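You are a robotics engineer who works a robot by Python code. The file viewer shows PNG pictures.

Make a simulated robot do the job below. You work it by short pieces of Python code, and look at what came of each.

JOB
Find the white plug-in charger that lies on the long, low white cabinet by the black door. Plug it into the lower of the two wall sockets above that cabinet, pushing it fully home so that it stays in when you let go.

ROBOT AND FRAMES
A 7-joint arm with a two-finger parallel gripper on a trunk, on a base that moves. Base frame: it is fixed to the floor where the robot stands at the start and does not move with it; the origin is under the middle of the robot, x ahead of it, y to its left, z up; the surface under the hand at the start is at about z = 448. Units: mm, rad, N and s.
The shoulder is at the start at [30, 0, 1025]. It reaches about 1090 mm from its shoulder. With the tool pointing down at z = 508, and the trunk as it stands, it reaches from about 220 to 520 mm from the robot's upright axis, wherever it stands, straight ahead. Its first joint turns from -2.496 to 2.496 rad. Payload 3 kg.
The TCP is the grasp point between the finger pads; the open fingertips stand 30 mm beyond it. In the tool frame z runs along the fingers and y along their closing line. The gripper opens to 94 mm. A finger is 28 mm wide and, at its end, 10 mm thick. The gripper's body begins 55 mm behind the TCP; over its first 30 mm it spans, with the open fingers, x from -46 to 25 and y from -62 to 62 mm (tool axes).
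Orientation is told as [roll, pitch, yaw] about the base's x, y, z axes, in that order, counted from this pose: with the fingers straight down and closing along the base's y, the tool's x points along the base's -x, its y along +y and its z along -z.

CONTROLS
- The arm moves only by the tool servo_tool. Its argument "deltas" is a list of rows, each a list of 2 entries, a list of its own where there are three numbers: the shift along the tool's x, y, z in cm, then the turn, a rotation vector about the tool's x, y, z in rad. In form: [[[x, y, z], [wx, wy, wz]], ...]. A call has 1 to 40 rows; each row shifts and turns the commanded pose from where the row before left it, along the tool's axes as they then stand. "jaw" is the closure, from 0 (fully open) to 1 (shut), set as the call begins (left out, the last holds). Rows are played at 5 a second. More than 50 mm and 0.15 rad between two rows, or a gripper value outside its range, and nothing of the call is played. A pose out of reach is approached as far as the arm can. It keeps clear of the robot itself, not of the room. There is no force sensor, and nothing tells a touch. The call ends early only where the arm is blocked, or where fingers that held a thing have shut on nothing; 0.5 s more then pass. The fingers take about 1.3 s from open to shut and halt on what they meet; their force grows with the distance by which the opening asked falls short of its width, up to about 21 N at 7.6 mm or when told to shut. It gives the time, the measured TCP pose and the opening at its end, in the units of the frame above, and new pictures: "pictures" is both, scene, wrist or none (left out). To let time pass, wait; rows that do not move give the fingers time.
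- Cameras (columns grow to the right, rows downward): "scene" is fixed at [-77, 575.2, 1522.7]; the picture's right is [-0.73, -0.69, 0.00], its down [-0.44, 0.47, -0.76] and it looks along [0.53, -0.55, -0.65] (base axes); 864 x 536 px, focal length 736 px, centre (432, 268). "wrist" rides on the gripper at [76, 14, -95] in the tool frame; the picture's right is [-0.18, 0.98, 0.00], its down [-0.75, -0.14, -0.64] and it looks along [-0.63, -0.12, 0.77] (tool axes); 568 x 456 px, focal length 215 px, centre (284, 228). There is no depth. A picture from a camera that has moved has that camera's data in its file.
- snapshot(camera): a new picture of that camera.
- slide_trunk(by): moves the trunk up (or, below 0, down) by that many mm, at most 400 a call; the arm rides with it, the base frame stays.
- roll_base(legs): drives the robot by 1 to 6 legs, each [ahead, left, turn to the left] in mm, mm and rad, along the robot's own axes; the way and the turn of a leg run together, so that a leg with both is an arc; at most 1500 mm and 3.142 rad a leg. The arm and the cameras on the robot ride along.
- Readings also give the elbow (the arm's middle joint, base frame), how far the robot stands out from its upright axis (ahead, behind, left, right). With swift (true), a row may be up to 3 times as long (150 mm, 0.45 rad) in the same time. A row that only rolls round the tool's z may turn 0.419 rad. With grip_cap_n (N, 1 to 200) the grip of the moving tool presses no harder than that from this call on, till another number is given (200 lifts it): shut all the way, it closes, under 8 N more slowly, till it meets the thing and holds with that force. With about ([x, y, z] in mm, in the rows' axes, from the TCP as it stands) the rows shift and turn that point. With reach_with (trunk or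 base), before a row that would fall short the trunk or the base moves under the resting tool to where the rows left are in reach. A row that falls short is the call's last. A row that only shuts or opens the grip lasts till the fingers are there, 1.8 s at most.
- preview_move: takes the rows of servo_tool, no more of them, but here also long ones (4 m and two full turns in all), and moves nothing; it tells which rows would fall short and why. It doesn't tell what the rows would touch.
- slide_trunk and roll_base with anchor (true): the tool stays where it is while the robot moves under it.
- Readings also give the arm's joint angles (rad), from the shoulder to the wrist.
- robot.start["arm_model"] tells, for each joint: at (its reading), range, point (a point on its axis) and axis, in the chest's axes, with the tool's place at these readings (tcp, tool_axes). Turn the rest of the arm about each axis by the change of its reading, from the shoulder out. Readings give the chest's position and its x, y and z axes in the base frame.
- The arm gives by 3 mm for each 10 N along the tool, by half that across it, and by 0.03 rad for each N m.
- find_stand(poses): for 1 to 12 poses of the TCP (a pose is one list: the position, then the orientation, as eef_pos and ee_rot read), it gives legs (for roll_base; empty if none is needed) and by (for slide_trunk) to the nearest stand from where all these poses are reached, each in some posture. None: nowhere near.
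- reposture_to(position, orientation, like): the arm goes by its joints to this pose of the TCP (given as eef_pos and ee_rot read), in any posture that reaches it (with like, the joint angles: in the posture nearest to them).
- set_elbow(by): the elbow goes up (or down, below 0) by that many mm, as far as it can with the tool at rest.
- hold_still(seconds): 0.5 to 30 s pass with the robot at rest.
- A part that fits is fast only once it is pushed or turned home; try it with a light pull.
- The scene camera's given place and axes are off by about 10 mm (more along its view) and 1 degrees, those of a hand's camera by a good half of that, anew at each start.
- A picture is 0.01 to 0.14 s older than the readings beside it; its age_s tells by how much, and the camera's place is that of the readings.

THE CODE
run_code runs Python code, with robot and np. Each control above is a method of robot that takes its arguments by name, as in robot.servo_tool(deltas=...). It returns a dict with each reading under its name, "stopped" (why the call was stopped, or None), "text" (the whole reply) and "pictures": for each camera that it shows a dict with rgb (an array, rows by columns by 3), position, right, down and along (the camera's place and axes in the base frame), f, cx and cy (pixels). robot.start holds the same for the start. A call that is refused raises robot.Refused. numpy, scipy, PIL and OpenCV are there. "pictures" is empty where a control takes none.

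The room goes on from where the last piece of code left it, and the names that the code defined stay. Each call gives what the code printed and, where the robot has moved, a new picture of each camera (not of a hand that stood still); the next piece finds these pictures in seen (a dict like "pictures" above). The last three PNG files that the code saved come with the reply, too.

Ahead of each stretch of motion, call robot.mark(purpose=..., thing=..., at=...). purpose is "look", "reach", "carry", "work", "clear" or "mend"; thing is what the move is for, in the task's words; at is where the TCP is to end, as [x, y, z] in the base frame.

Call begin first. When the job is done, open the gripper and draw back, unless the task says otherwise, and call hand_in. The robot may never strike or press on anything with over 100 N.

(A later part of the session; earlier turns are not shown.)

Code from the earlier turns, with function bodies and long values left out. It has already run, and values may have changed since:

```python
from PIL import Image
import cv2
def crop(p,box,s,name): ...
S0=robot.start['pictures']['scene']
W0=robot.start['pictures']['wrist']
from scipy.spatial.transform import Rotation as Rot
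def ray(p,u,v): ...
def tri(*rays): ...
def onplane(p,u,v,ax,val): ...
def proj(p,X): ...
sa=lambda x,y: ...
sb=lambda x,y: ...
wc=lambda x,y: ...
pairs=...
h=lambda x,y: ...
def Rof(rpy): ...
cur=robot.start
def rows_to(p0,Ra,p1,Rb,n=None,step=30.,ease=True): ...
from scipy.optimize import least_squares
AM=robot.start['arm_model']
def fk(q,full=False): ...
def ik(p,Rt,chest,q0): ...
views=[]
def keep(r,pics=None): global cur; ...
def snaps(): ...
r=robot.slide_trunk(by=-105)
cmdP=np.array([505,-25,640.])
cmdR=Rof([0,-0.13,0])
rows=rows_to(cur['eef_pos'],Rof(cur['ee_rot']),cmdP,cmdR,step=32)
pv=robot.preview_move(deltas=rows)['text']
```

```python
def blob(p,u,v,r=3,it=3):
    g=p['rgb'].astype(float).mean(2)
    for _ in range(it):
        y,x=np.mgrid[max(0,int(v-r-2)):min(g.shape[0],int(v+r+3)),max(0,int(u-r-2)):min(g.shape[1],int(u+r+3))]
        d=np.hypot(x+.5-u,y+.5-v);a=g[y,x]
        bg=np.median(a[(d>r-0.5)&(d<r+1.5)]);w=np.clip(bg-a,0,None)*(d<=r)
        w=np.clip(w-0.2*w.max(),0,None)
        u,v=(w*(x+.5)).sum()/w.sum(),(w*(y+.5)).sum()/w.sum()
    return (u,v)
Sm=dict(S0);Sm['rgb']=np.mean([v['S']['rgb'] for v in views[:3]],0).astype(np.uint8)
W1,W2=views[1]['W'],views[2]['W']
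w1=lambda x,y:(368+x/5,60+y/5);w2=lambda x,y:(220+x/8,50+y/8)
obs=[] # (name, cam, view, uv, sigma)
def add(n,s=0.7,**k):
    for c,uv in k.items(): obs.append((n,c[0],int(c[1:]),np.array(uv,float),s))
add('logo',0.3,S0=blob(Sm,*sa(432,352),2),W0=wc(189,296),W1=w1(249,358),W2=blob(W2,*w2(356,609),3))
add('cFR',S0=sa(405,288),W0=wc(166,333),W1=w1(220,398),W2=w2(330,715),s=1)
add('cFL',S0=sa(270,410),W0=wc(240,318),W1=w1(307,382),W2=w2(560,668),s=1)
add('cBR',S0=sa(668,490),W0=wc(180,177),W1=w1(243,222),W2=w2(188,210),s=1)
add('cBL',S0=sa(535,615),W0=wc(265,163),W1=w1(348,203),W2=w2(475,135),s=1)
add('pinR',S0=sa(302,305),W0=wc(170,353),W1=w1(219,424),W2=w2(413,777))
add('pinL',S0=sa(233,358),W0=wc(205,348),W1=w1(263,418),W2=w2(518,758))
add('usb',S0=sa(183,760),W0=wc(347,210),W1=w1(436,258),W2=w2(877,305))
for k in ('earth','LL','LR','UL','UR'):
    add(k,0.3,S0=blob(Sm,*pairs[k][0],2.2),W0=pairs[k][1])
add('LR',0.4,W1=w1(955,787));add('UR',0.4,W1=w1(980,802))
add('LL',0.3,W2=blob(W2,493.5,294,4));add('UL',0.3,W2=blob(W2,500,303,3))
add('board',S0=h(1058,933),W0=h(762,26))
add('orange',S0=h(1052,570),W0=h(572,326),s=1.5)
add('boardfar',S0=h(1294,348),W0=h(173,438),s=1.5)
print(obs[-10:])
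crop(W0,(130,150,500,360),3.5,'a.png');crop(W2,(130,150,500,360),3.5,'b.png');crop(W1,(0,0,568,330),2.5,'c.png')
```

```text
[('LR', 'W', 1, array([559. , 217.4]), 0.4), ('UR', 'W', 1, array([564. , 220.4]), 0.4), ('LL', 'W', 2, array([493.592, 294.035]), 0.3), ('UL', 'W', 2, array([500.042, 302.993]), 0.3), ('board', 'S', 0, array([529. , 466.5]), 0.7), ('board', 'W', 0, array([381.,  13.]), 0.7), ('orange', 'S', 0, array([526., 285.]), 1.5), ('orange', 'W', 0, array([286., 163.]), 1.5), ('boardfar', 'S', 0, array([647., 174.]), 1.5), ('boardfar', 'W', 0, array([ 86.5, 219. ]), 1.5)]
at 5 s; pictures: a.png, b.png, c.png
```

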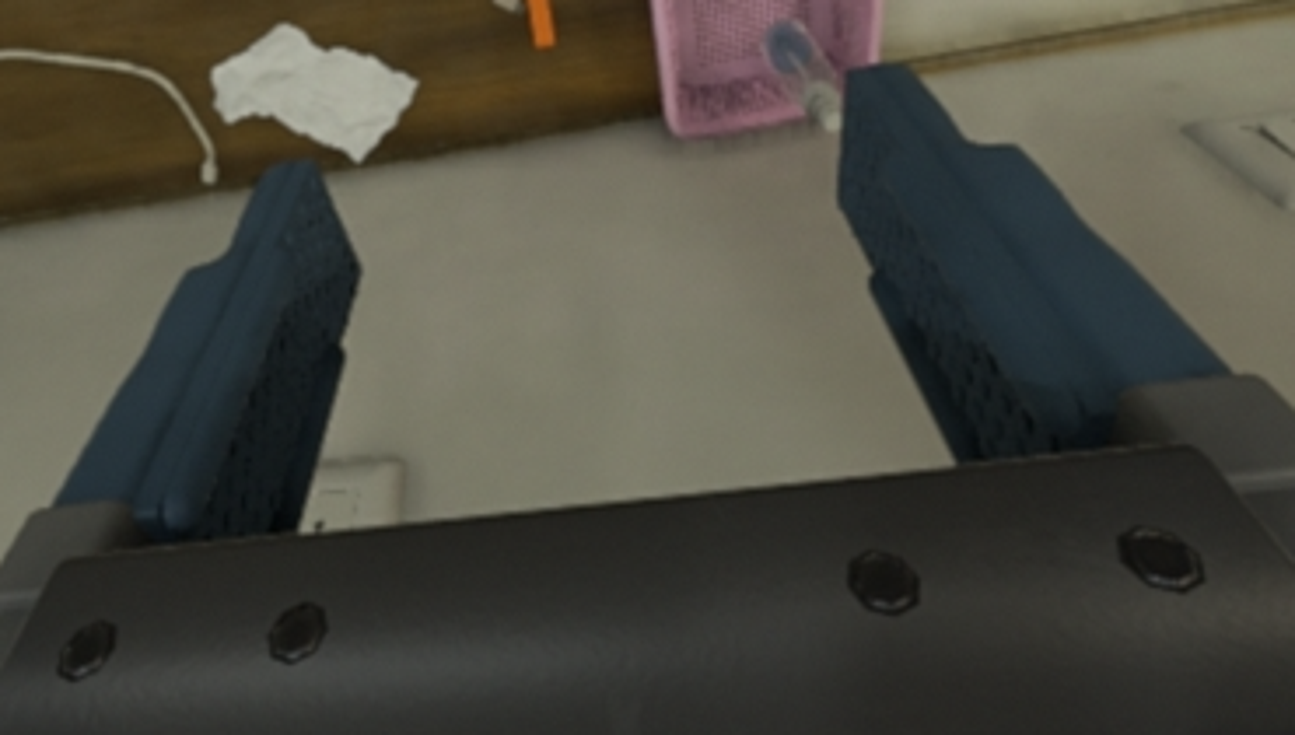

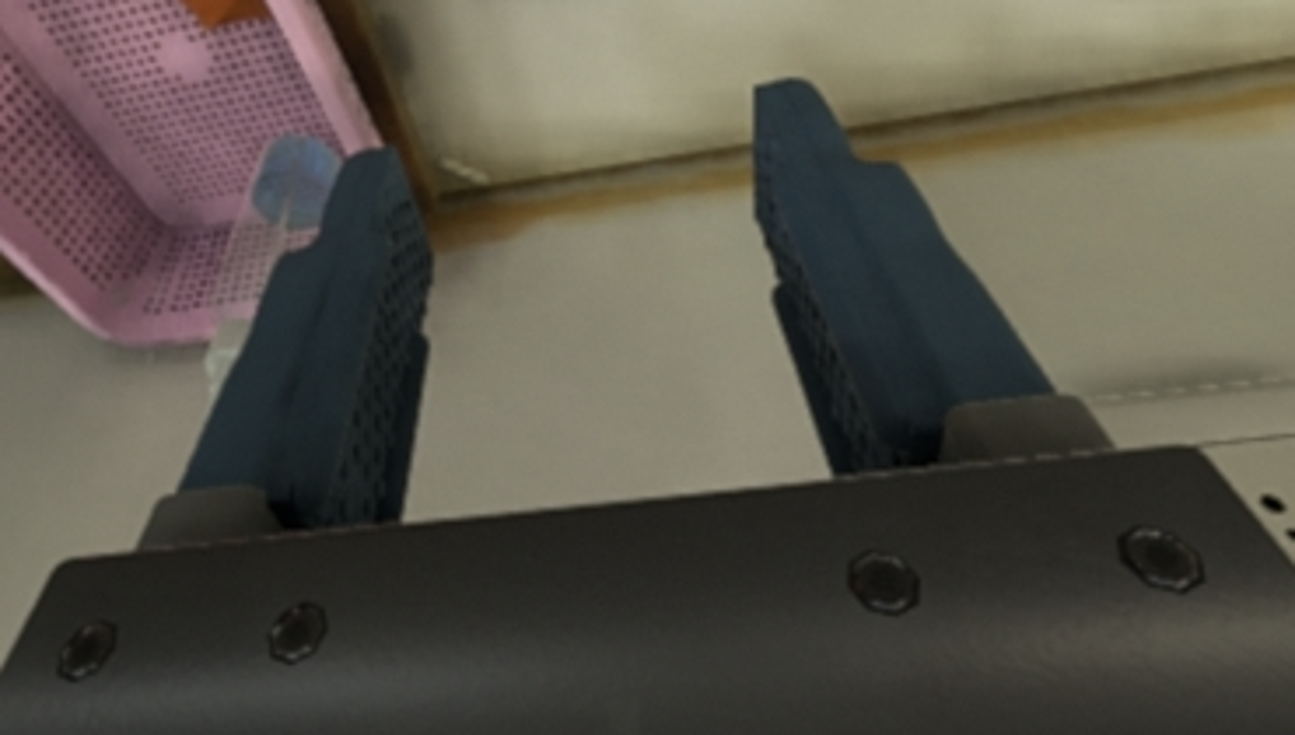

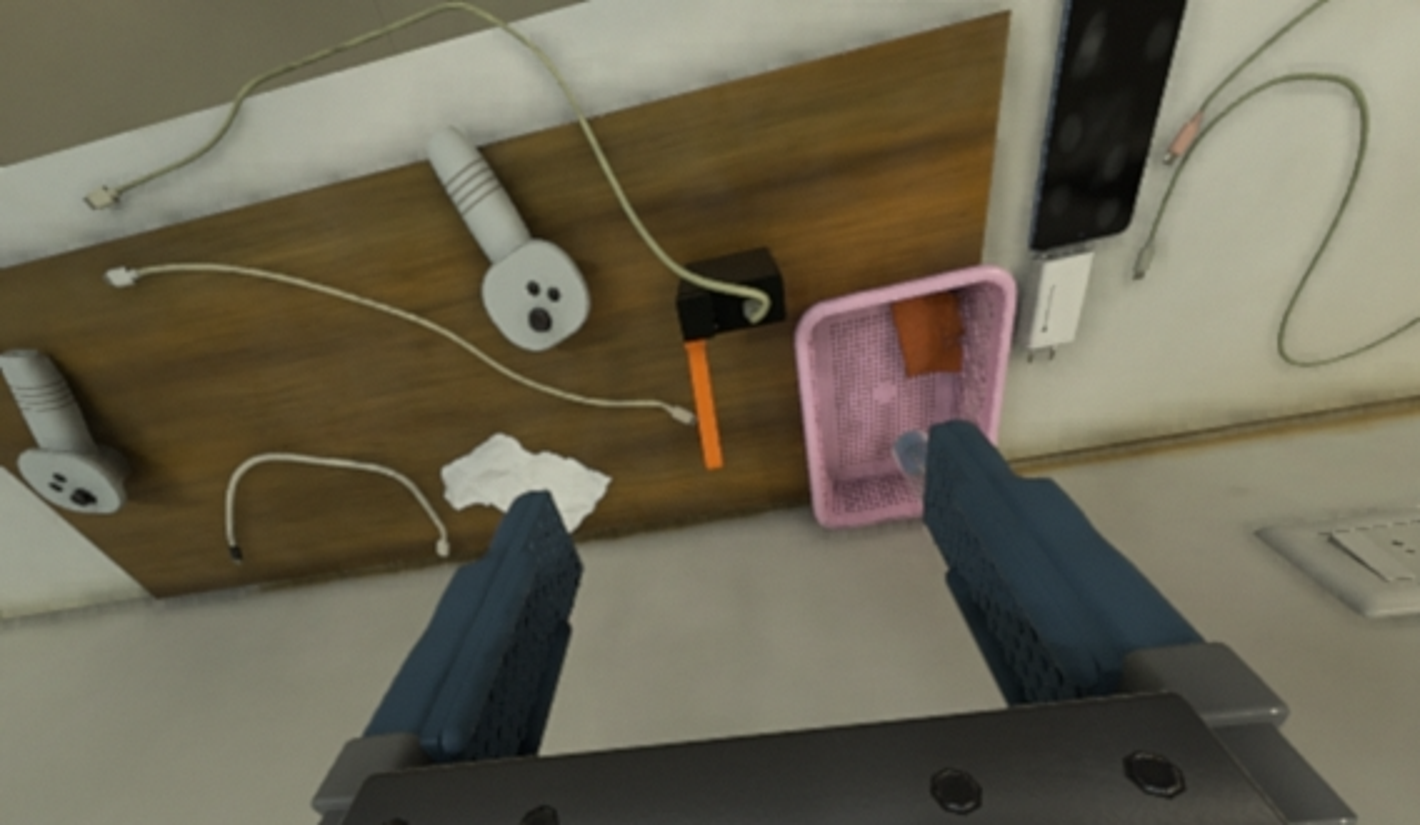

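```python
g=lambda x,y:(130+x/3.5,150+y/3.5)
add('board',W1=(1010/2.5,11/2.5));add('boardfar',W1=(155/2.5,598/2.5),s=1.5);add('orange',W1=(714/2.5,468/2.5),s=1.5)
add('stick',0.7,S0=blob(views[2]['S'],593.5,314,5),W0=blob(W0,227.5,115.5,6),W1=blob(W1,216,128,7))
add('whiteplug',1,S0=h(1031,651),W0=h(556,303),W1=(693/2.5,420/2.5),W2=(70,185))
# tool-fixed: (function of params & opening, cam, view, uv, sigma)
tobs=[]
for fn,uv in ((lambda t,o:[t[0],-t[2],t[1]],g(88,650)),(lambda t,o:[t[0],-t[3],t[1]],g(297,632)),(lambda t,o:[t[0],t[3],t[1]],g(884,582)),(lambda t,o:[t[0],t[2],t[1]],g(1161,558))):
    tobs.append((fn,'W',0,np.array(uv),0.4))
def tip(sx,sy,out=0): return lambda t,o:[sx*t[4],sy*(o/2+out*t[6]),t[5]]
for sx,sy,v,uv in ((1,-1,0,g(314,159)),(-1,-1,0,g(361,270)),(1,1,0,g(846,70)),(-1,1,0,g(838,200)),(1,-1,2,g(396,146)),(-1,-1,2,g(434,260)),(1,1,2,g(755,86)),(-1,1,2,g(755,213))):
    tobs.append((tip(sx,sy),'W',v,np.array(uv),0.8))
s0=lambda x,y:(540+x/6,40+y/6);s2=lambda x,y:(370+x/6,290+y/6)
for a,v,uv in (((-1,1,1),0,s0(128,822)),((1,1,1),0,s0(222,864)),((-1,-1,0),0,s0(360,668)),((1,-1,0),0,s0(450,706)),((-1,1,1),2,s2(127,537)),((1,1,1),2,s2(200,590))):
    tobs.append((tip(*a),'S',v,np.array(uv),0.8))
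def camR(p):
    M=np.c_[p['right'],p['down'],p['along']];u,_,vt=np.linalg.svd(M);return u@vt
def mk(p,pos,Rc): return dict(rgb=p['rgb'],position=pos,right=Rc[:,0],down=Rc[:,1],along=Rc[:,2],f=p['f'],cx=p['cx'],cy=p['cy'])
E=lambda r:Rot.from_rotvec(r).as_matrix()
extra=lambda P:[]
def BA(verbose=True):
    global CS,CW,TP,PT,HE
    hp=np.mean([v['R'].T@(v['W']['position']-v['T']) for v in views],0)
    hR=Rot.from_matrix([v['R'].T@camR(v['W']) for v in views]).mean().as_matrix()
    names=sorted({o[0] for o in obs});nv=len(views)
    X0=[tri(*[ray(S0 if o[1]=='S' else views[o[2]]['W'],*o[3]) for o in obs if o[0]==n])[0] for n in names]
    t0=np.array([25,-60,38,20,13,30,9.])
    def unpack(x):
        cs=mk(S0,S0['position']+x[:3],E(x[3:6])@camR(S0))
        he=(hp+x[6:9],E(x[9:12])@hR);t=x[12:19];d=x[19:19+6*nv].reshape(nv,6);P=dict(zip(names,x[19+6*nv:].reshape(-1,3)))
        tp=[];cw=[]
        for v,di in zip(views,d):
            Rt=camR(v['W'])@hR.T;Tt=v['W']['position']-Rt@hp
            Tt=(Tt+v['T'])/2+di[:3];Rt=E(di[3:]+0.5*Rot.from_matrix(v['R']@Rt.T).as_rotvec())@Rt
            tp.append((Tt,Rt));cw.append(mk(v['W'],Tt+Rt@he[0],Rt@he[1]))
        return cs,he,t,d,P,tp,cw
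    def f(x):
        cs,he,t,d,P,tp,cw=unpack(x);r=[]
        for n,c,v,uv,s in obs: r+=list((proj(cs if c=='S' else cw[v],P[n])-uv)/s)
        for fn,c,v,uv,s in tobs: r+=list((proj(cs if c=='S' else cw[v],tp[v][0]+tp[v][1]@fn(t,views[v]['op']))-uv)/s)
        return np.r_[r,x[:3]/10,x[3:6]/0.015,x[6:9]/5,x[9:12]/0.01,(t-t0)/[3,10,10,10,1,0.7,1],(d/[.3,.3,.3,.001,.001,.001]).ravel(),extra(P)]
    s=least_squares(f,np.r_[np.zeros(12),t0,np.zeros(6*nv),np.ravel(X0)],loss='soft_l1',x_scale='jac',max_nfev=40)
    CS,HE,t,d,PT,TP,CW=unpack(s.x)
    sd=np.sqrt(np.diag(np.linalg.inv(s.jac.T@s.jac)))
    if verbose:
        print('scene',s.x[:6],'\nwrist',s.x[6:12],sd[6:12],'\ntool',t,'cost',s.cost,len(s.fun)-len(s.x))
        for i,n in enumerate(names): print(n,PT[n].round(1),sd[19+6*nv+3*i:][:3].round(1))
        for i,o in enumerate(obs+tobs):
            e=s.fun[2*i:2*i+2]
            if np.abs(e).max()>1.8: print('big',o[0] if isinstance(o[0],str) else i-len(obs),o[1:3],e*o[4])
BA()
```

```text
scene [ 2.263 -9.742  3.005 -0.012  0.003 -0.002] 
wrist [ 0.115 -6.858  2.762  0.006 -0.002  0.002] [0.56  0.387 4.365 0.002 0.003 0.003] 
tool [ 23.497 -66.325  38.882  21.396  13.327  25.12    9.801] cost 20.3095585770197 106
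LL [651.9 148.5 631.6] [1.3 1.9 4.1]
LR [651.9 130.3 631.6] [1.3 1.9 4.2]
UL [651.8 148.4 640.7] [1.3 1.9 4.1]
UR [652.  130.3 640.5] [1.3 1.9 4.2]
board [ 318.5 -110.   447.1] [1.3 1.4 5.1]
boardfar [  658.6 -1075.7   448.7] [22.2 51.5 35.2]
cBL [467.5 -27.6 457.2] [1.4 1.6 5.1]
cBR [468.  -65.2 456.4] [1.4 1.5 5.2]
cFL [535.1 -27.9 457.5] [1.8 1.7 5.1]
cFR [534.7 -64.1 459.4] [1.8 1.6 5.1]
earth [651.8 139.6 651.2] [1.3 1.9 4.2]
logo [519.3 -55.8 461. ] [1.3 1.4 4.6]
orange [ 520.  -337.7  600.5] [3.5 2.4 7.2]
pinL [552.7 -37.5 447.5] [1.6 1.6 4.8]
pinR [552.5 -55.4 447.1] [1.7 1.6 4.8]
stick [ 425.9 -454.6  504.1] [1.9 2.1 6.1]
usb [501.8  25.4 436.1] [1.4 1.7 4.8]
whiteplug [ 548.7 -363.5  452.6] [2.1 2.2 5.1]
at 5 s; pictures: none, as the robot has not moved
```

```python
import scipy.optimize as so
def least_squares(f,x0,**k):
    if k.get('loss')=='soft_l1':
        return so.least_squares(f,x0,method='lm',x_scale='jac')
    return so.least_squares(f,x0,**k)
BA()
print('basket rim',tri(ray(CS,*s2(600,655)),ray(CW[2],190,92)))
for z in (495,505,515): print([onplane(CW[2],*uv,2,z).round(0) for uv in ((192,98),(215,145),(237,190))],[onplane(CS,*s2(*uv),2,z).round(0) for uv in ((580,650),(250,440))])
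print('board edge',[onplane(CW[2],*uv,2,446).round(0) for uv in ((172,0),(215,115),(250,205))])
o,d=ray(CS,*sa(535,700));t=np.dot(PT['cBL'][:2]-o[:2],d[:2])/np.dot(d[:2],d[:2]);print('bottom',o+t*d)
```

```text
scene [  2.857 -11.04   -0.101  -0.01    0.003  -0.002] 
wrist [ 0.317 -6.987  7.372  0.005 -0.003  0.002] [0.478 0.275 0.897 0.001 0.003 0.002] 
tool [ 24.304 -62.062  38.419  21.134  13.344  29.859   9.877] cost 11.781338584478084 106
LL [652.1 149.2 627.5] [1.  0.8 1.1]
LR [652.2 131.  627.4] [1.  0.8 1.2]
UL [652.  149.2 636.5] [1.  0.8 1.1]
UR [652.3 131.  636.3] [1.  0.8 1.2]
board [ 318.7 -109.2  442.1] [1.1 1.  2. ]
boardfar [  655.4 -1067.    448.5] [21.3 48.9 33.3]
cBL [468.  -26.5 452.3] [1.1 0.9 2.4]
cBR [468.6 -64.1 451.3] [1.1 0.9 2.4]
cFL [535.7 -26.9 452.6] [1.5 1.  2.5]
cFR [535.4 -63.1 454.4] [1.5 1.  2.6]
earth [652.1 140.3 647.1] [1.  0.8 1.2]
logo [519.9 -54.8 456. ] [0.9 0.5 1.3]
orange [ 520.7 -337.4  594.7] [3.1 2.3 5.2]
pinL [553.3 -36.4 442.6] [1.3 0.8 2. ]
pinR [553.1 -54.3 442.1] [1.3 0.8 2.1]
stick [ 426.6 -454.6  497.6] [1.7 1.9 3.8]
usb [502.4  26.5 431.4] [1.1 0.8 2. ]
whiteplug [ 549.3 -363.   447.1] [1.7 2.  2.5]
basket rim (array([ 457.638, -104.451,  508.684]), [3.4, 3.4])
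[array([ 467., -108.,  495.]), array([ 513., -106.,  495.]), array([ 575., -104.,  495.])] [array([ 469., -114.,  495.]), array([ 600., -106.,  495.])]
[array([ 465., -104.,  505.]), array([ 509., -102.,  505.]), array([ 568., -100.,  505.])] [array([ 463., -107.,  505.]), array([593., -99., 505.])]
[array([ 463., -100.,  515.]), array([505., -98., 515.]), array([561., -96., 515.])] [array([ 458., -101.,  515.]), array([586., -93., 515.])]
board edge [array([ 405., -107.,  446.]), array([ 500., -110.,  446.]), array([ 644., -113.,  446.])]
bottom [467.627 -26.853 429.168]
at 5 s; pictures: none, as the robot has not moved
```

```python
def go(P,rpy,jaw=None,n=None,step=30.,pics='both',**k):
    global cmdP,cmdR
    Rn=Rof(rpy) if np.ndim(rpy)==1 else rpy
    rows=rows_to(cmdP,cmdR,P,Rn,n=n,step=step)
    pv=robot.preview_move(deltas=rows)['text']
    if 'every row is in reach' not in pv: print(pv);return
    if jaw is not None:k['jaw']=jaw
    r=robot.servo_tool(deltas=rows,pictures=pics,**k)
    cmdP=np.array(P,float);cmdR=Rn;keep(r);return r
robot.mark(purpose='reach',thing='white plug-in charger',at=[490,-45.3,520])
go([490,-45.3,520],[0,-0.2,0],step=25)
crop(views[-1]['W'],(220,90,390,240),7,'a.png')
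crop(views[-1]['S'],(370,340,490,480),7,'b.png')
```

```text
3 t: 7.0
eef_pos: [489.1, -45.4, 521.2]
ee_rot: [-0.004, -0.201, -0.002]
opening: 63.2
joint angles: [-0.284, 0.503, 0.387, 0.408, -0.241, -0.068, -0.251]
elbow: [434.9, -55.4, 976.3]
joints allow a turn about the tool's z of: [3.142, -4.189]
trunk travel left (down, up): [-12.0, 378.0]
robot x, y, heading: [-0.6, -3.1, 0.001]
stands out: [523.0, 265.0, 235.0, 235.0]
chest position: [2.0, 0.1, 1003.5]
chest axes: [[1.0, 0.0001, -0.0027], [-0.0001, 1.0, -0.0003], [0.0027, 0.0003, 1.0]]
at 7 s; pictures: scene, wrist, a.png, b.png
```

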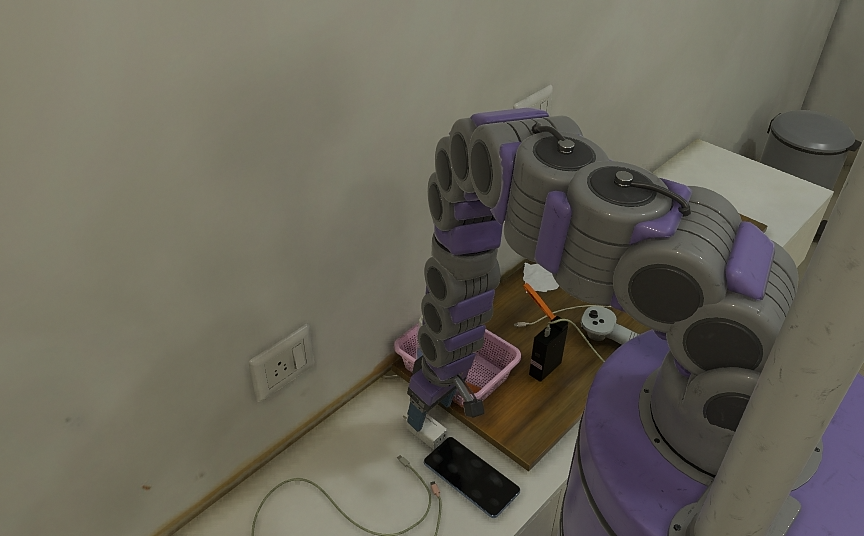

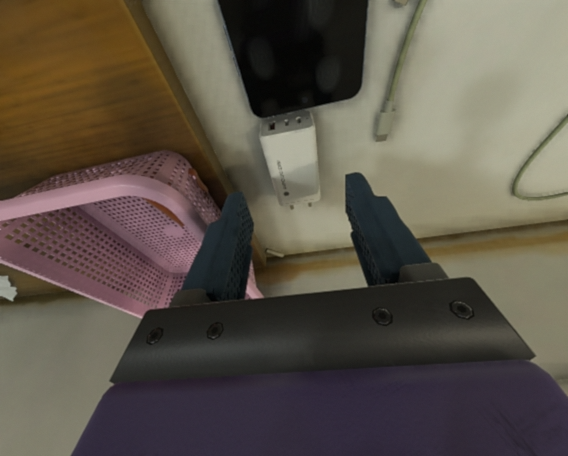

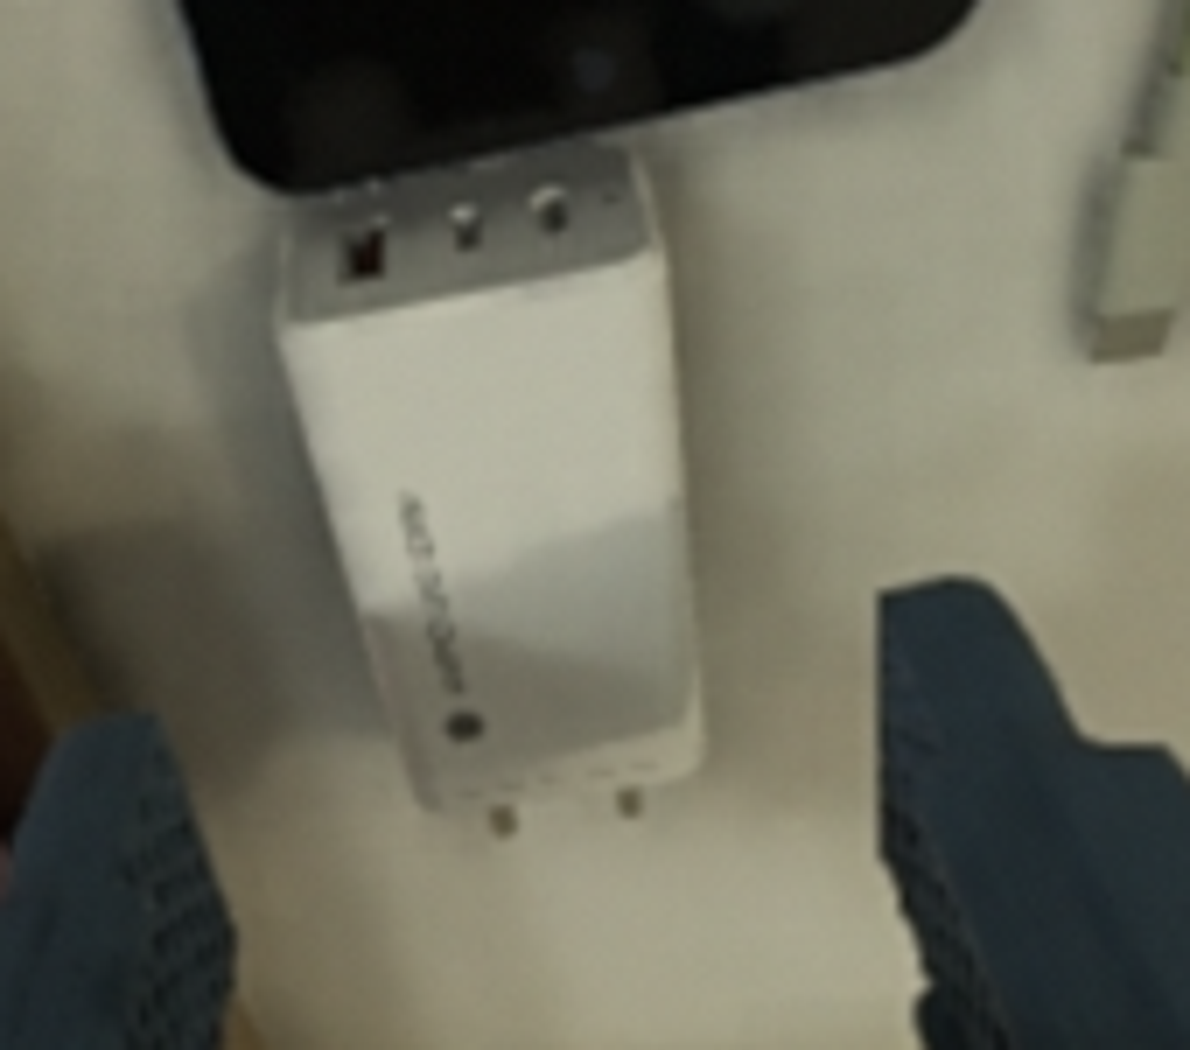

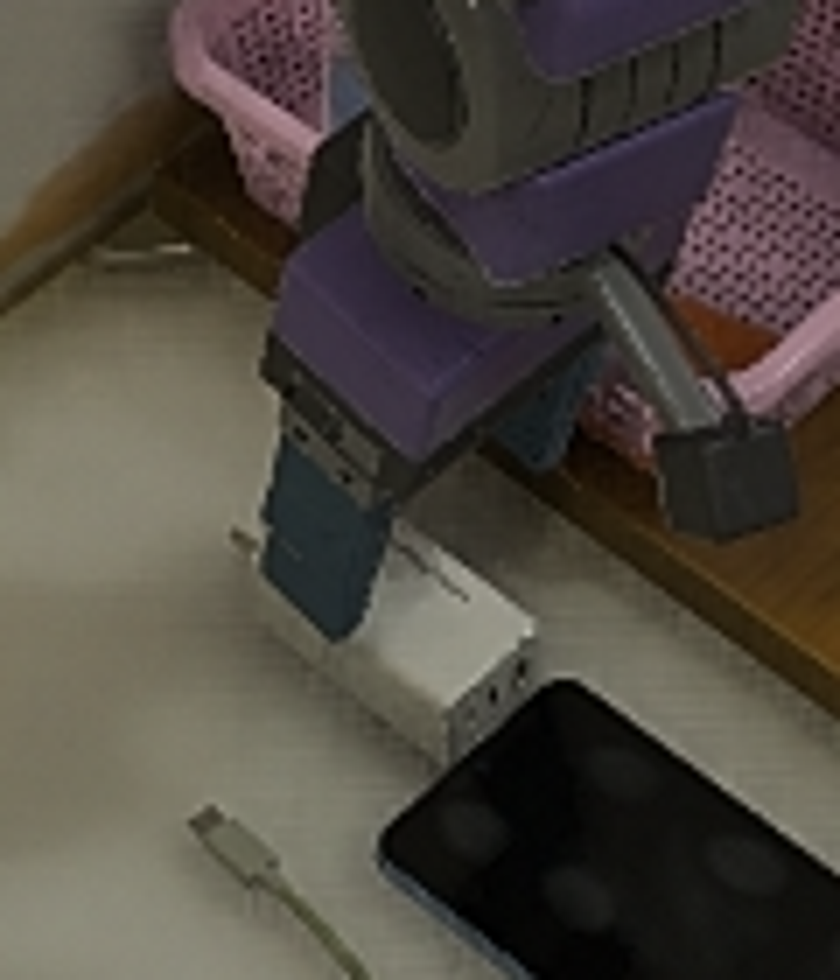

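```python
W3=views[3]['W'];w3=lambda x,y:(220+x/7,90+y/7);s3=lambda x,y:(370+x/7,340+y/7)
add('logo',0.25,W3=blob(W3,*w3(463,726),4))
add('pinR',0.5,W3=w3(505,836));add('pinL',0.5,W3=w3(630,817));add('usb',W3=w3(1126,357))
add('cFR',1.2,W3=w3(422,811));add('cFL',1.2,W3=w3(703,768));add('cBR',1.2,W3=w3(280,328));add('cBL',1.2,W3=w3(662,246))
add('phonecam',0.5,W3=w3(592,68),W2=w2(428,22),S0=sa(590,693))
add('portA',0.6,W3=w3(364,250),S0=sa(645,560));add('portB',0.6,W3=w3(465,226),S0=sa(605,593));add('portC',0.6,W3=w3(550,210),S0=sa(573,622))
for a,v,uv in (((-1,1,1),3,s3(260,575)),((1,1,1),3,s3(340,643)),((1,-1,0),3,s3(540,474))): tobs.append((tip(*a),'S',v,np.array(uv),0.8))
BA()
def rect(p,O,ex,ey,nx,ny,s=10):
    a,b=np.meshgrid((np.arange(nx*s)+.5)/s,(np.arange(ny*s)+.5)/s)
    X=np.array(O,float)+a.reshape(-1,1)*np.array(ex)+b.reshape(-1,1)*np.array(ey)
    uv=(proj(p,X)-0.5).reshape(ny*s,nx*s,2).astype(np.float32)
    return cv2.remap(p['rgb'],uv[...,0],uv[...,1],cv2.INTER_CUBIC)
Image.fromarray(np.hstack([rect(c,[570,-15,455],[0,-1,0],[-1,0,0],60,115,8) for c in (CW[3],CW[2],CS)])).save('a.png')
Image.fromarray(np.hstack([rect(c,[468,-15,465],[0,-1,0],[0,0,-1],60,45,10) for c in (CW[3],CS)])).save('b.png')
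print('rim',[onplane(CW[3],*uv,2,506).round(0) for uv in ((190,200),(205,222),(262,292))])
```

```text
scene [  3.435 -10.489  -0.165  -0.011   0.003  -0.002] 
wrist [ 0.459 -6.851  7.092  0.005 -0.003  0.003] [0.417 0.254 0.885 0.001 0.002 0.002] 
tool [ 24.292 -62.118  38.366  21.104  13.335  29.871  10.041] cost 13.598307845449751 134
LL [652.  149.2 627.5] [0.9 0.7 1. ]
LR [652.1 131.  627.4] [0.9 0.7 1.1]
UL [651.9 149.1 636.5] [0.9 0.7 0.9]
UR [652.1 131.  636.3] [0.9 0.7 1.1]
board [ 318.5 -109.3  442.2] [0.9 0.9 1.9]
boardfar [  655.3 -1067.8   448.3] [21.2 49.  33.3]
cBL [467.8 -26.6 452.5] [1.  0.6 2.1]
cBR [468.5 -64.  451.7] [1.  0.7 2. ]
cFL [535.4 -26.9 453.1] [1.4 0.8 2. ]
cFR [535.3 -63.2 453.8] [1.4 0.8 2. ]
earth [652.  140.2 647.1] [1.  0.7 1.1]
logo [519.7 -54.9 456. ] [0.8 0.4 1.1]
orange [ 520.5 -337.5  594.9] [3.1 2.3 5.1]
phonecam [457.7 -30.5 436.5] [0.8 0.4 1.8]
pinL [553.  -36.6 443.1] [1.2 0.5 1.5]
pinR [552.7 -54.5 443.2] [1.2 0.5 1.5]
portA [466.9 -54.9 443.6] [1.5 0.7 3.1]
portB [466.7 -44.7 443.3] [1.4 0.6 2.8]
portC [467.  -36.4 443. ] [1.3 0.5 2.5]
stick [ 426.3 -454.7  497.8] [1.5 1.9 3.7]
usb [502.1  26.4 431.6] [1.  0.6 1.6]
whiteplug [ 549.  -363.1  447.4] [1.6 2.  2.5]
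rim [array([ 468., -100.,  506.]), array([ 486., -101.,  506.]), array([600., -96., 506.])]
at 7 s; pictures: a.png, b.png
```

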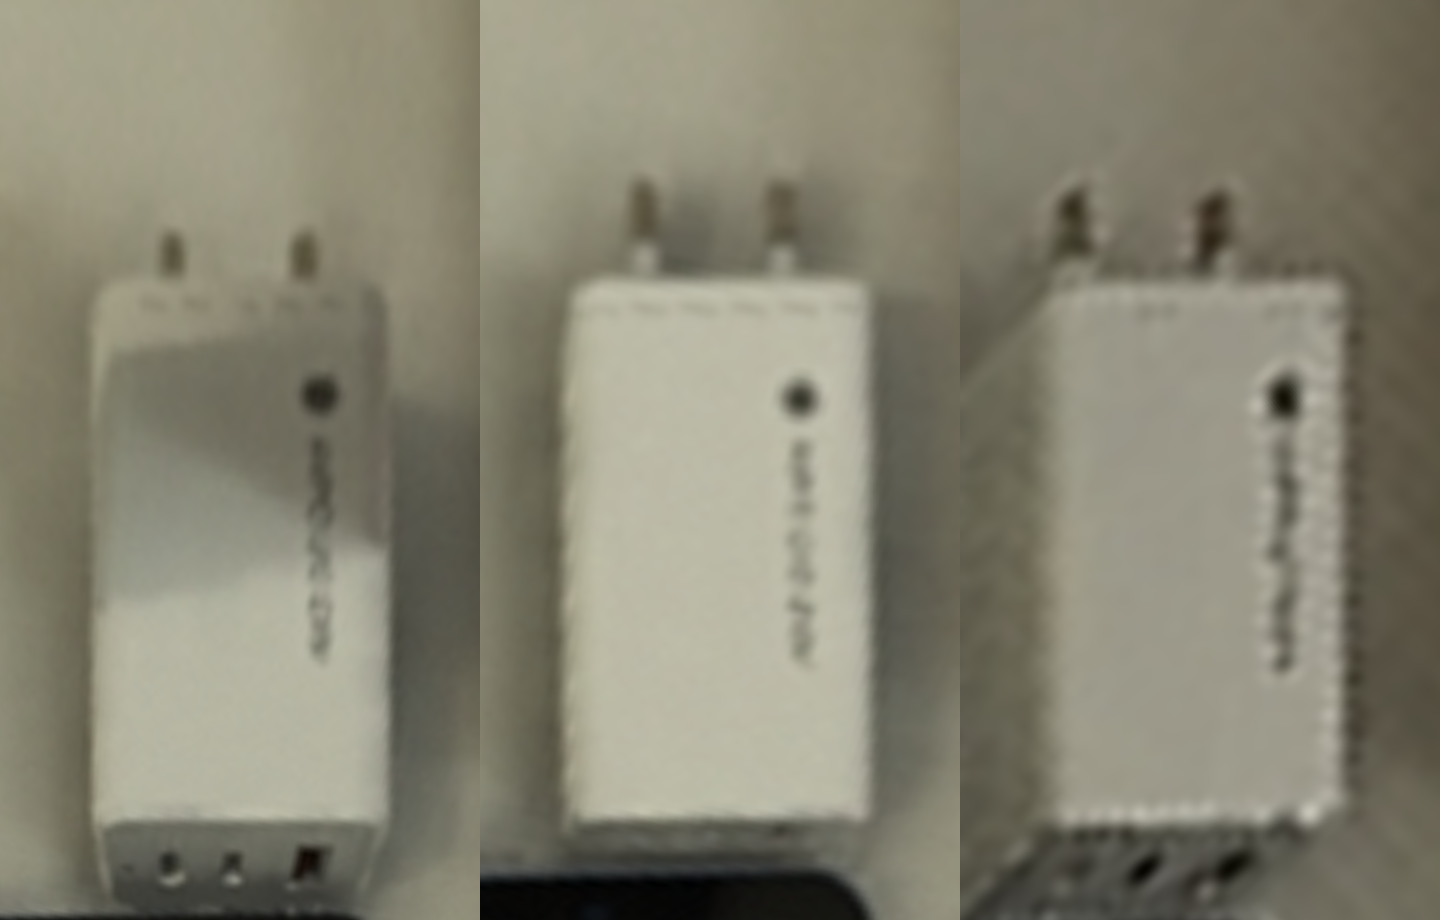

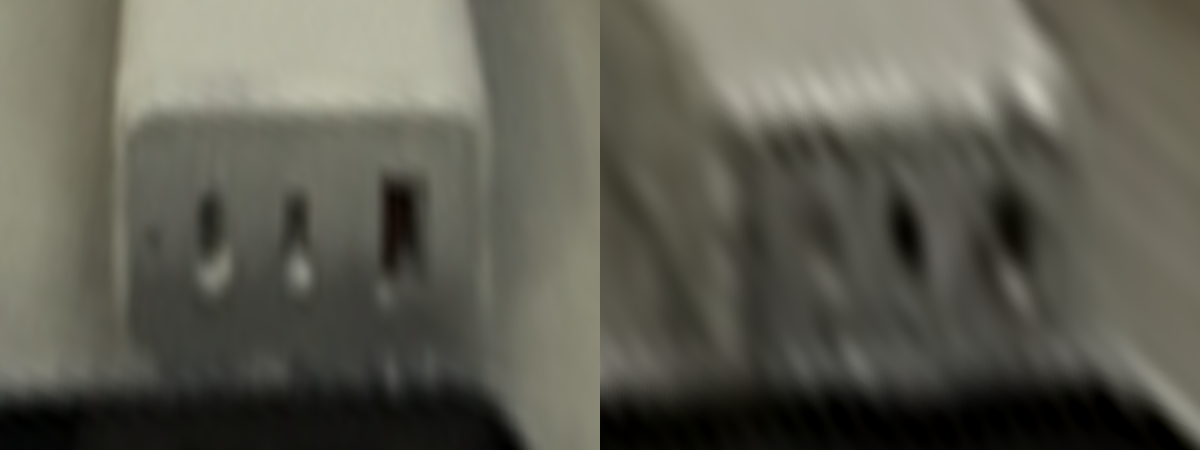

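```python
robot.mark(purpose='reach',thing='white plug-in charger',at=[490,-45.3,463.5])
r=go([490,-45.3,463.5],[0,-0.2,0],n=5)
if r and not r['stopped'] and abs(r['eef_pos'][2]-463.5)<2.5:
    keep(robot.servo_tool(deltas=[[[0,0,0],[0,0,0]]],jaw=1,pictures='both'))
crop(views[4]['W'],(220,140,390,310),6,'a.png')
crop(views[-1]['W'],(220,140,390,310),6,'b.png')
crop(views[-1]['S'],(370,360,490,480),8,'c.png')
```

```text
4 t: 8.5
eef_pos: [488.9, -44.4, 463.9]
ee_rot: [-0.004, -0.199, -0.002]
opening: 63.2
joint angles: [-0.129, 0.562, 0.195, 0.379, -0.354, -0.087, 0.101]
elbow: [449.4, -39.0, 919.2]
joints allow a turn about the tool's z of: [4.887, -4.538]
trunk travel left (down, up): [-12.0, 378.0]
robot x, y, heading: [-0.6, -3.1, 0.001]
stands out: [523.0, 265.0, 235.0, 235.0]
chest position: [2.0, 0.2, 1003.5]
chest axes: [[1.0, 0.0, -0.0027], [0.0, 1.0, -0.0004], [0.0027, 0.0004, 1.0]]
5 t: 9.7
eef_pos: [488.8, -45.9, 465.8]
ee_rot: [0.0, -0.2, -0.004]
opening: 37.5
joint angles: [-0.124, 0.56, 0.194, 0.38, -0.356, -0.089, 0.101]
elbow: [447.2, -39.7, 924.0]
joints allow a turn about the tool's z of: [4.887, -4.538]
trunk travel left (down, up): [-12.0, 378.0]
robot x, y, heading: [-0.6, -3.1, 0.001]
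stands out: [523.0, 265.0, 235.0, 235.0]
chest position: [1.7, 0.1, 1003.5]
chest axes: [[1.0, 0.0, -0.0023], [0.0, 1.0, -0.0003], [0.0023, 0.0003, 1.0]]
at 10 s; pictures: scene, wrist, a.png, b.png, c.png
```

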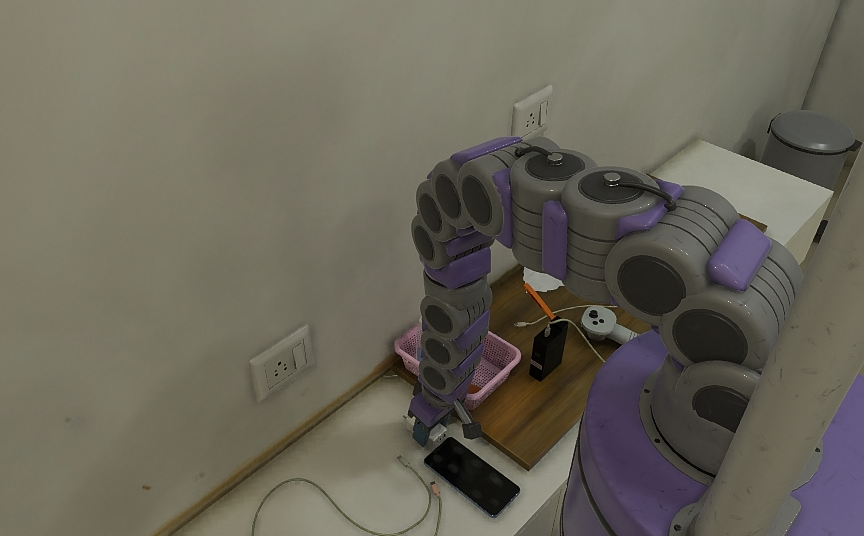

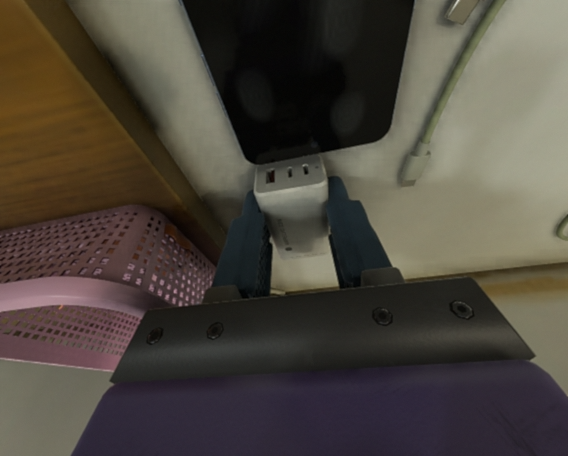

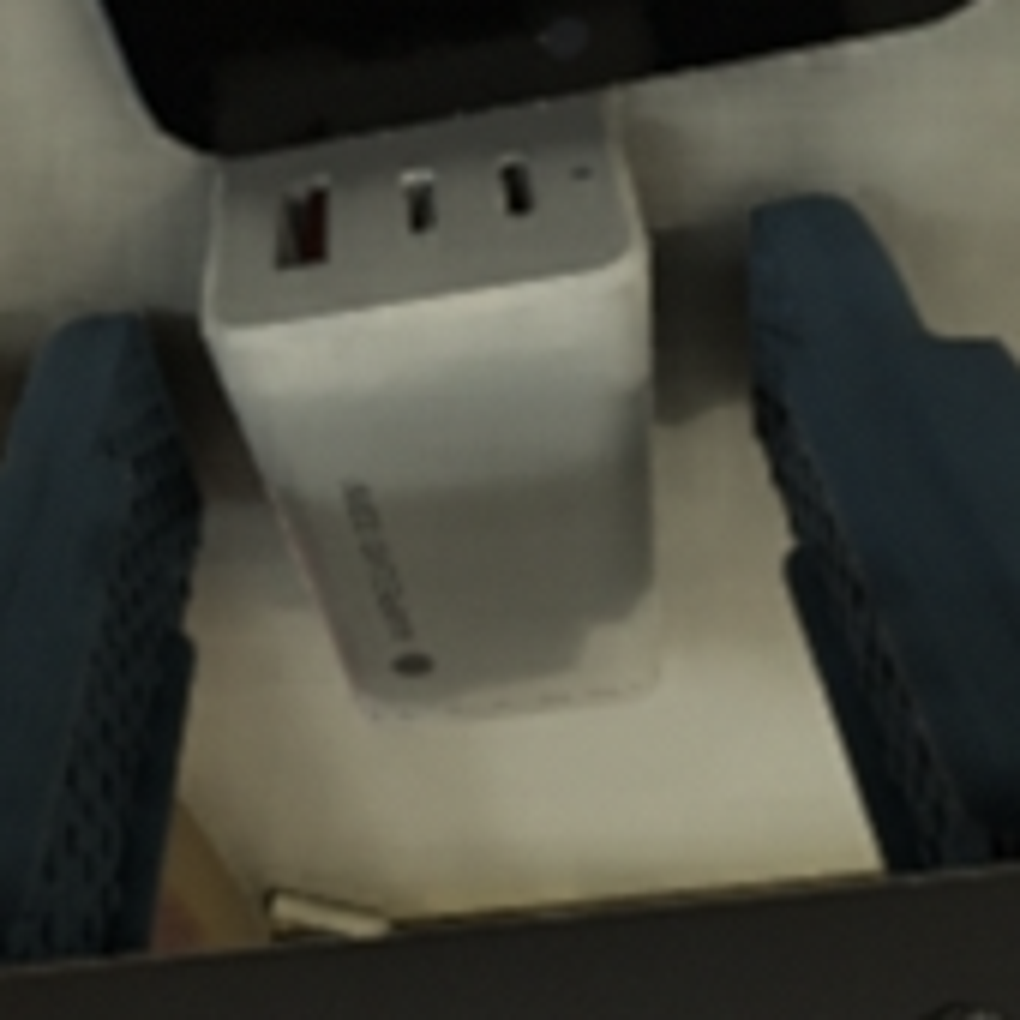

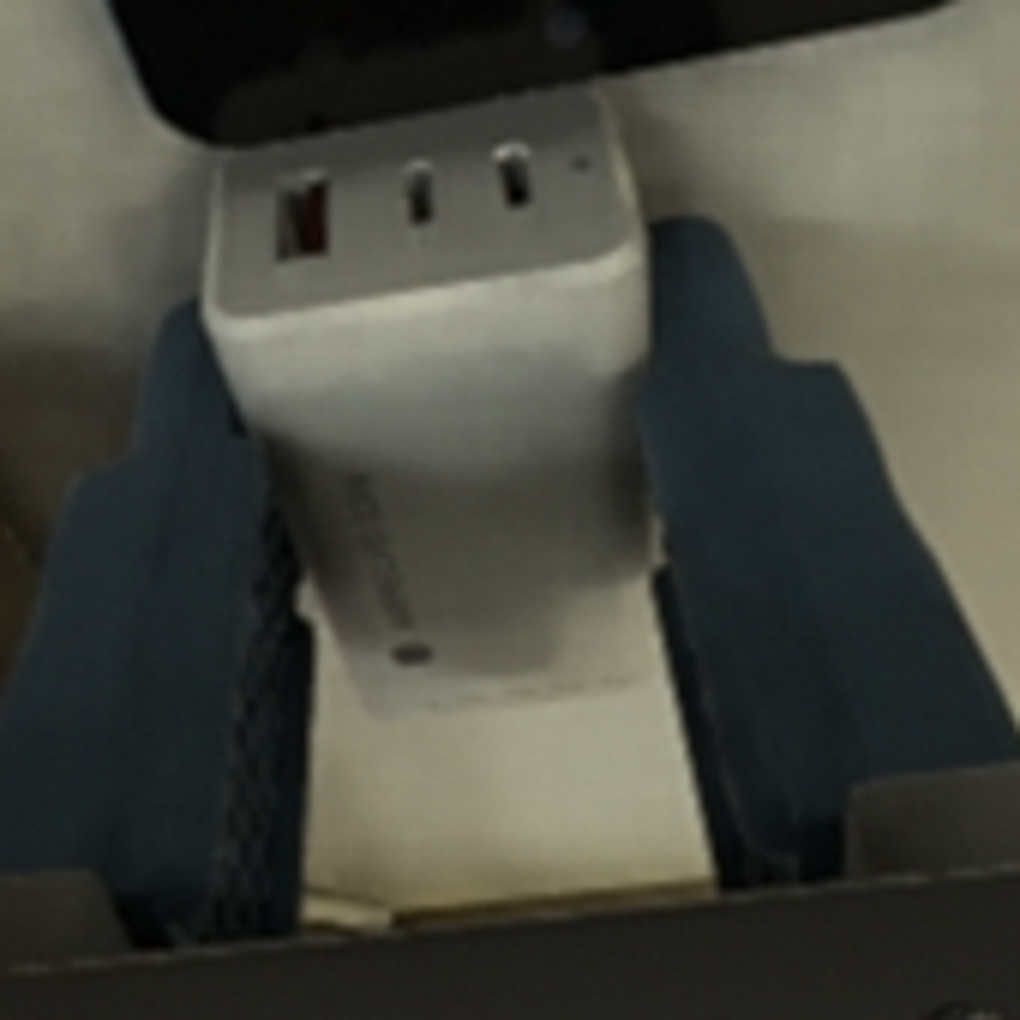

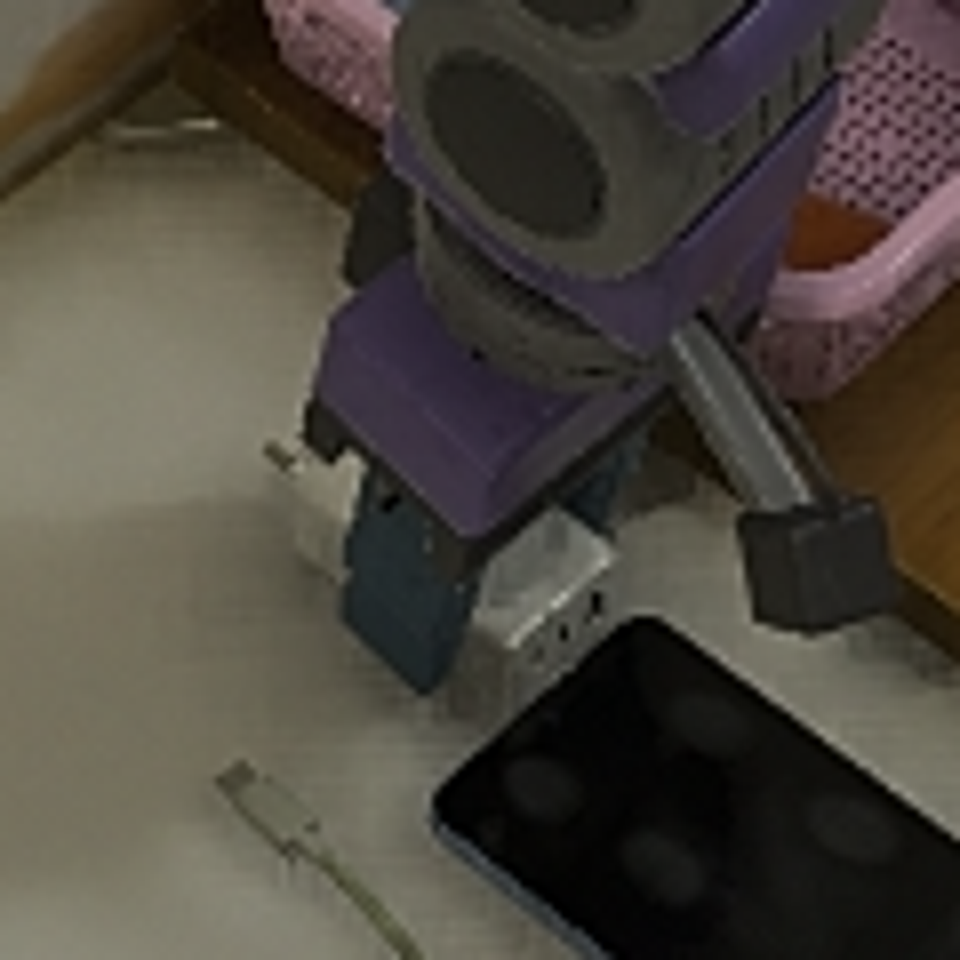

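```python
def path(pts,jaw=None,**k):
    global cmdP
    pts=np.array(pts,float);d=np.diff(np.vstack([cmdP,pts]),axis=0)
    rows=[[list(cmdR.T@x/10),[0,0,0]] for x in d]
    pv=robot.preview_move(deltas=rows)['text']
    if 'every row is in reach' not in pv: print(pv);return
    if jaw is not None:k['jaw']=jaw
    r=robot.servo_tool(deltas=rows,pictures='both',**k);cmdP=pts[-1];keep(r);return r
def bez(c,n):
    s=np.linspace(0,1,n+1)[1:];s=(0.4*s+0.6*(3*s**2-2*s**3))[:,None];c=[np.array(x,float) for x in c]
    return (1-s)**3*c[0]+3*s*(1-s)**2*c[1]+3*s*s*(1-s)*c[2]+s**3*c[3]
robot.mark(purpose='carry',thing='white plug-in charger',at=[552,140,650])
path(bez([cmdP,[494,-45,610],[500,140,650],[552,140,650]],16))
crop(views[-1]['W'],(220,140,390,310),6,'a.png')
crop(views[-1]['S'],(240,300,380,430),8,'b.png')
```

```text
6 t: 13.9
eef_pos: [552.7, 140.4, 649.3]
ee_rot: [-0.003, -0.198, -0.003]
opening: 37.5
joint angles: [-0.002, 0.396, -0.325, 0.401, 0.777, 0.052, -0.126]
elbow: [427.7, 144.8, 1097.3]
joints allow a turn about the tool's z of: [3.142, -4.189]
trunk travel left (down, up): [-12.0, 378.0]
robot x, y, heading: [-0.6, -3.1, 0.001]
stands out: [586.0, 265.0, 235.0, 235.0]
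chest position: [1.5, 1.3, 1003.2]
chest axes: [[1.0, -0.0001, -0.0027], [0.0001, 1.0, -0.0017], [0.0027, 0.0017, 1.0]]
at 14 s; pictures: scene, wrist, a.png, b.png
```

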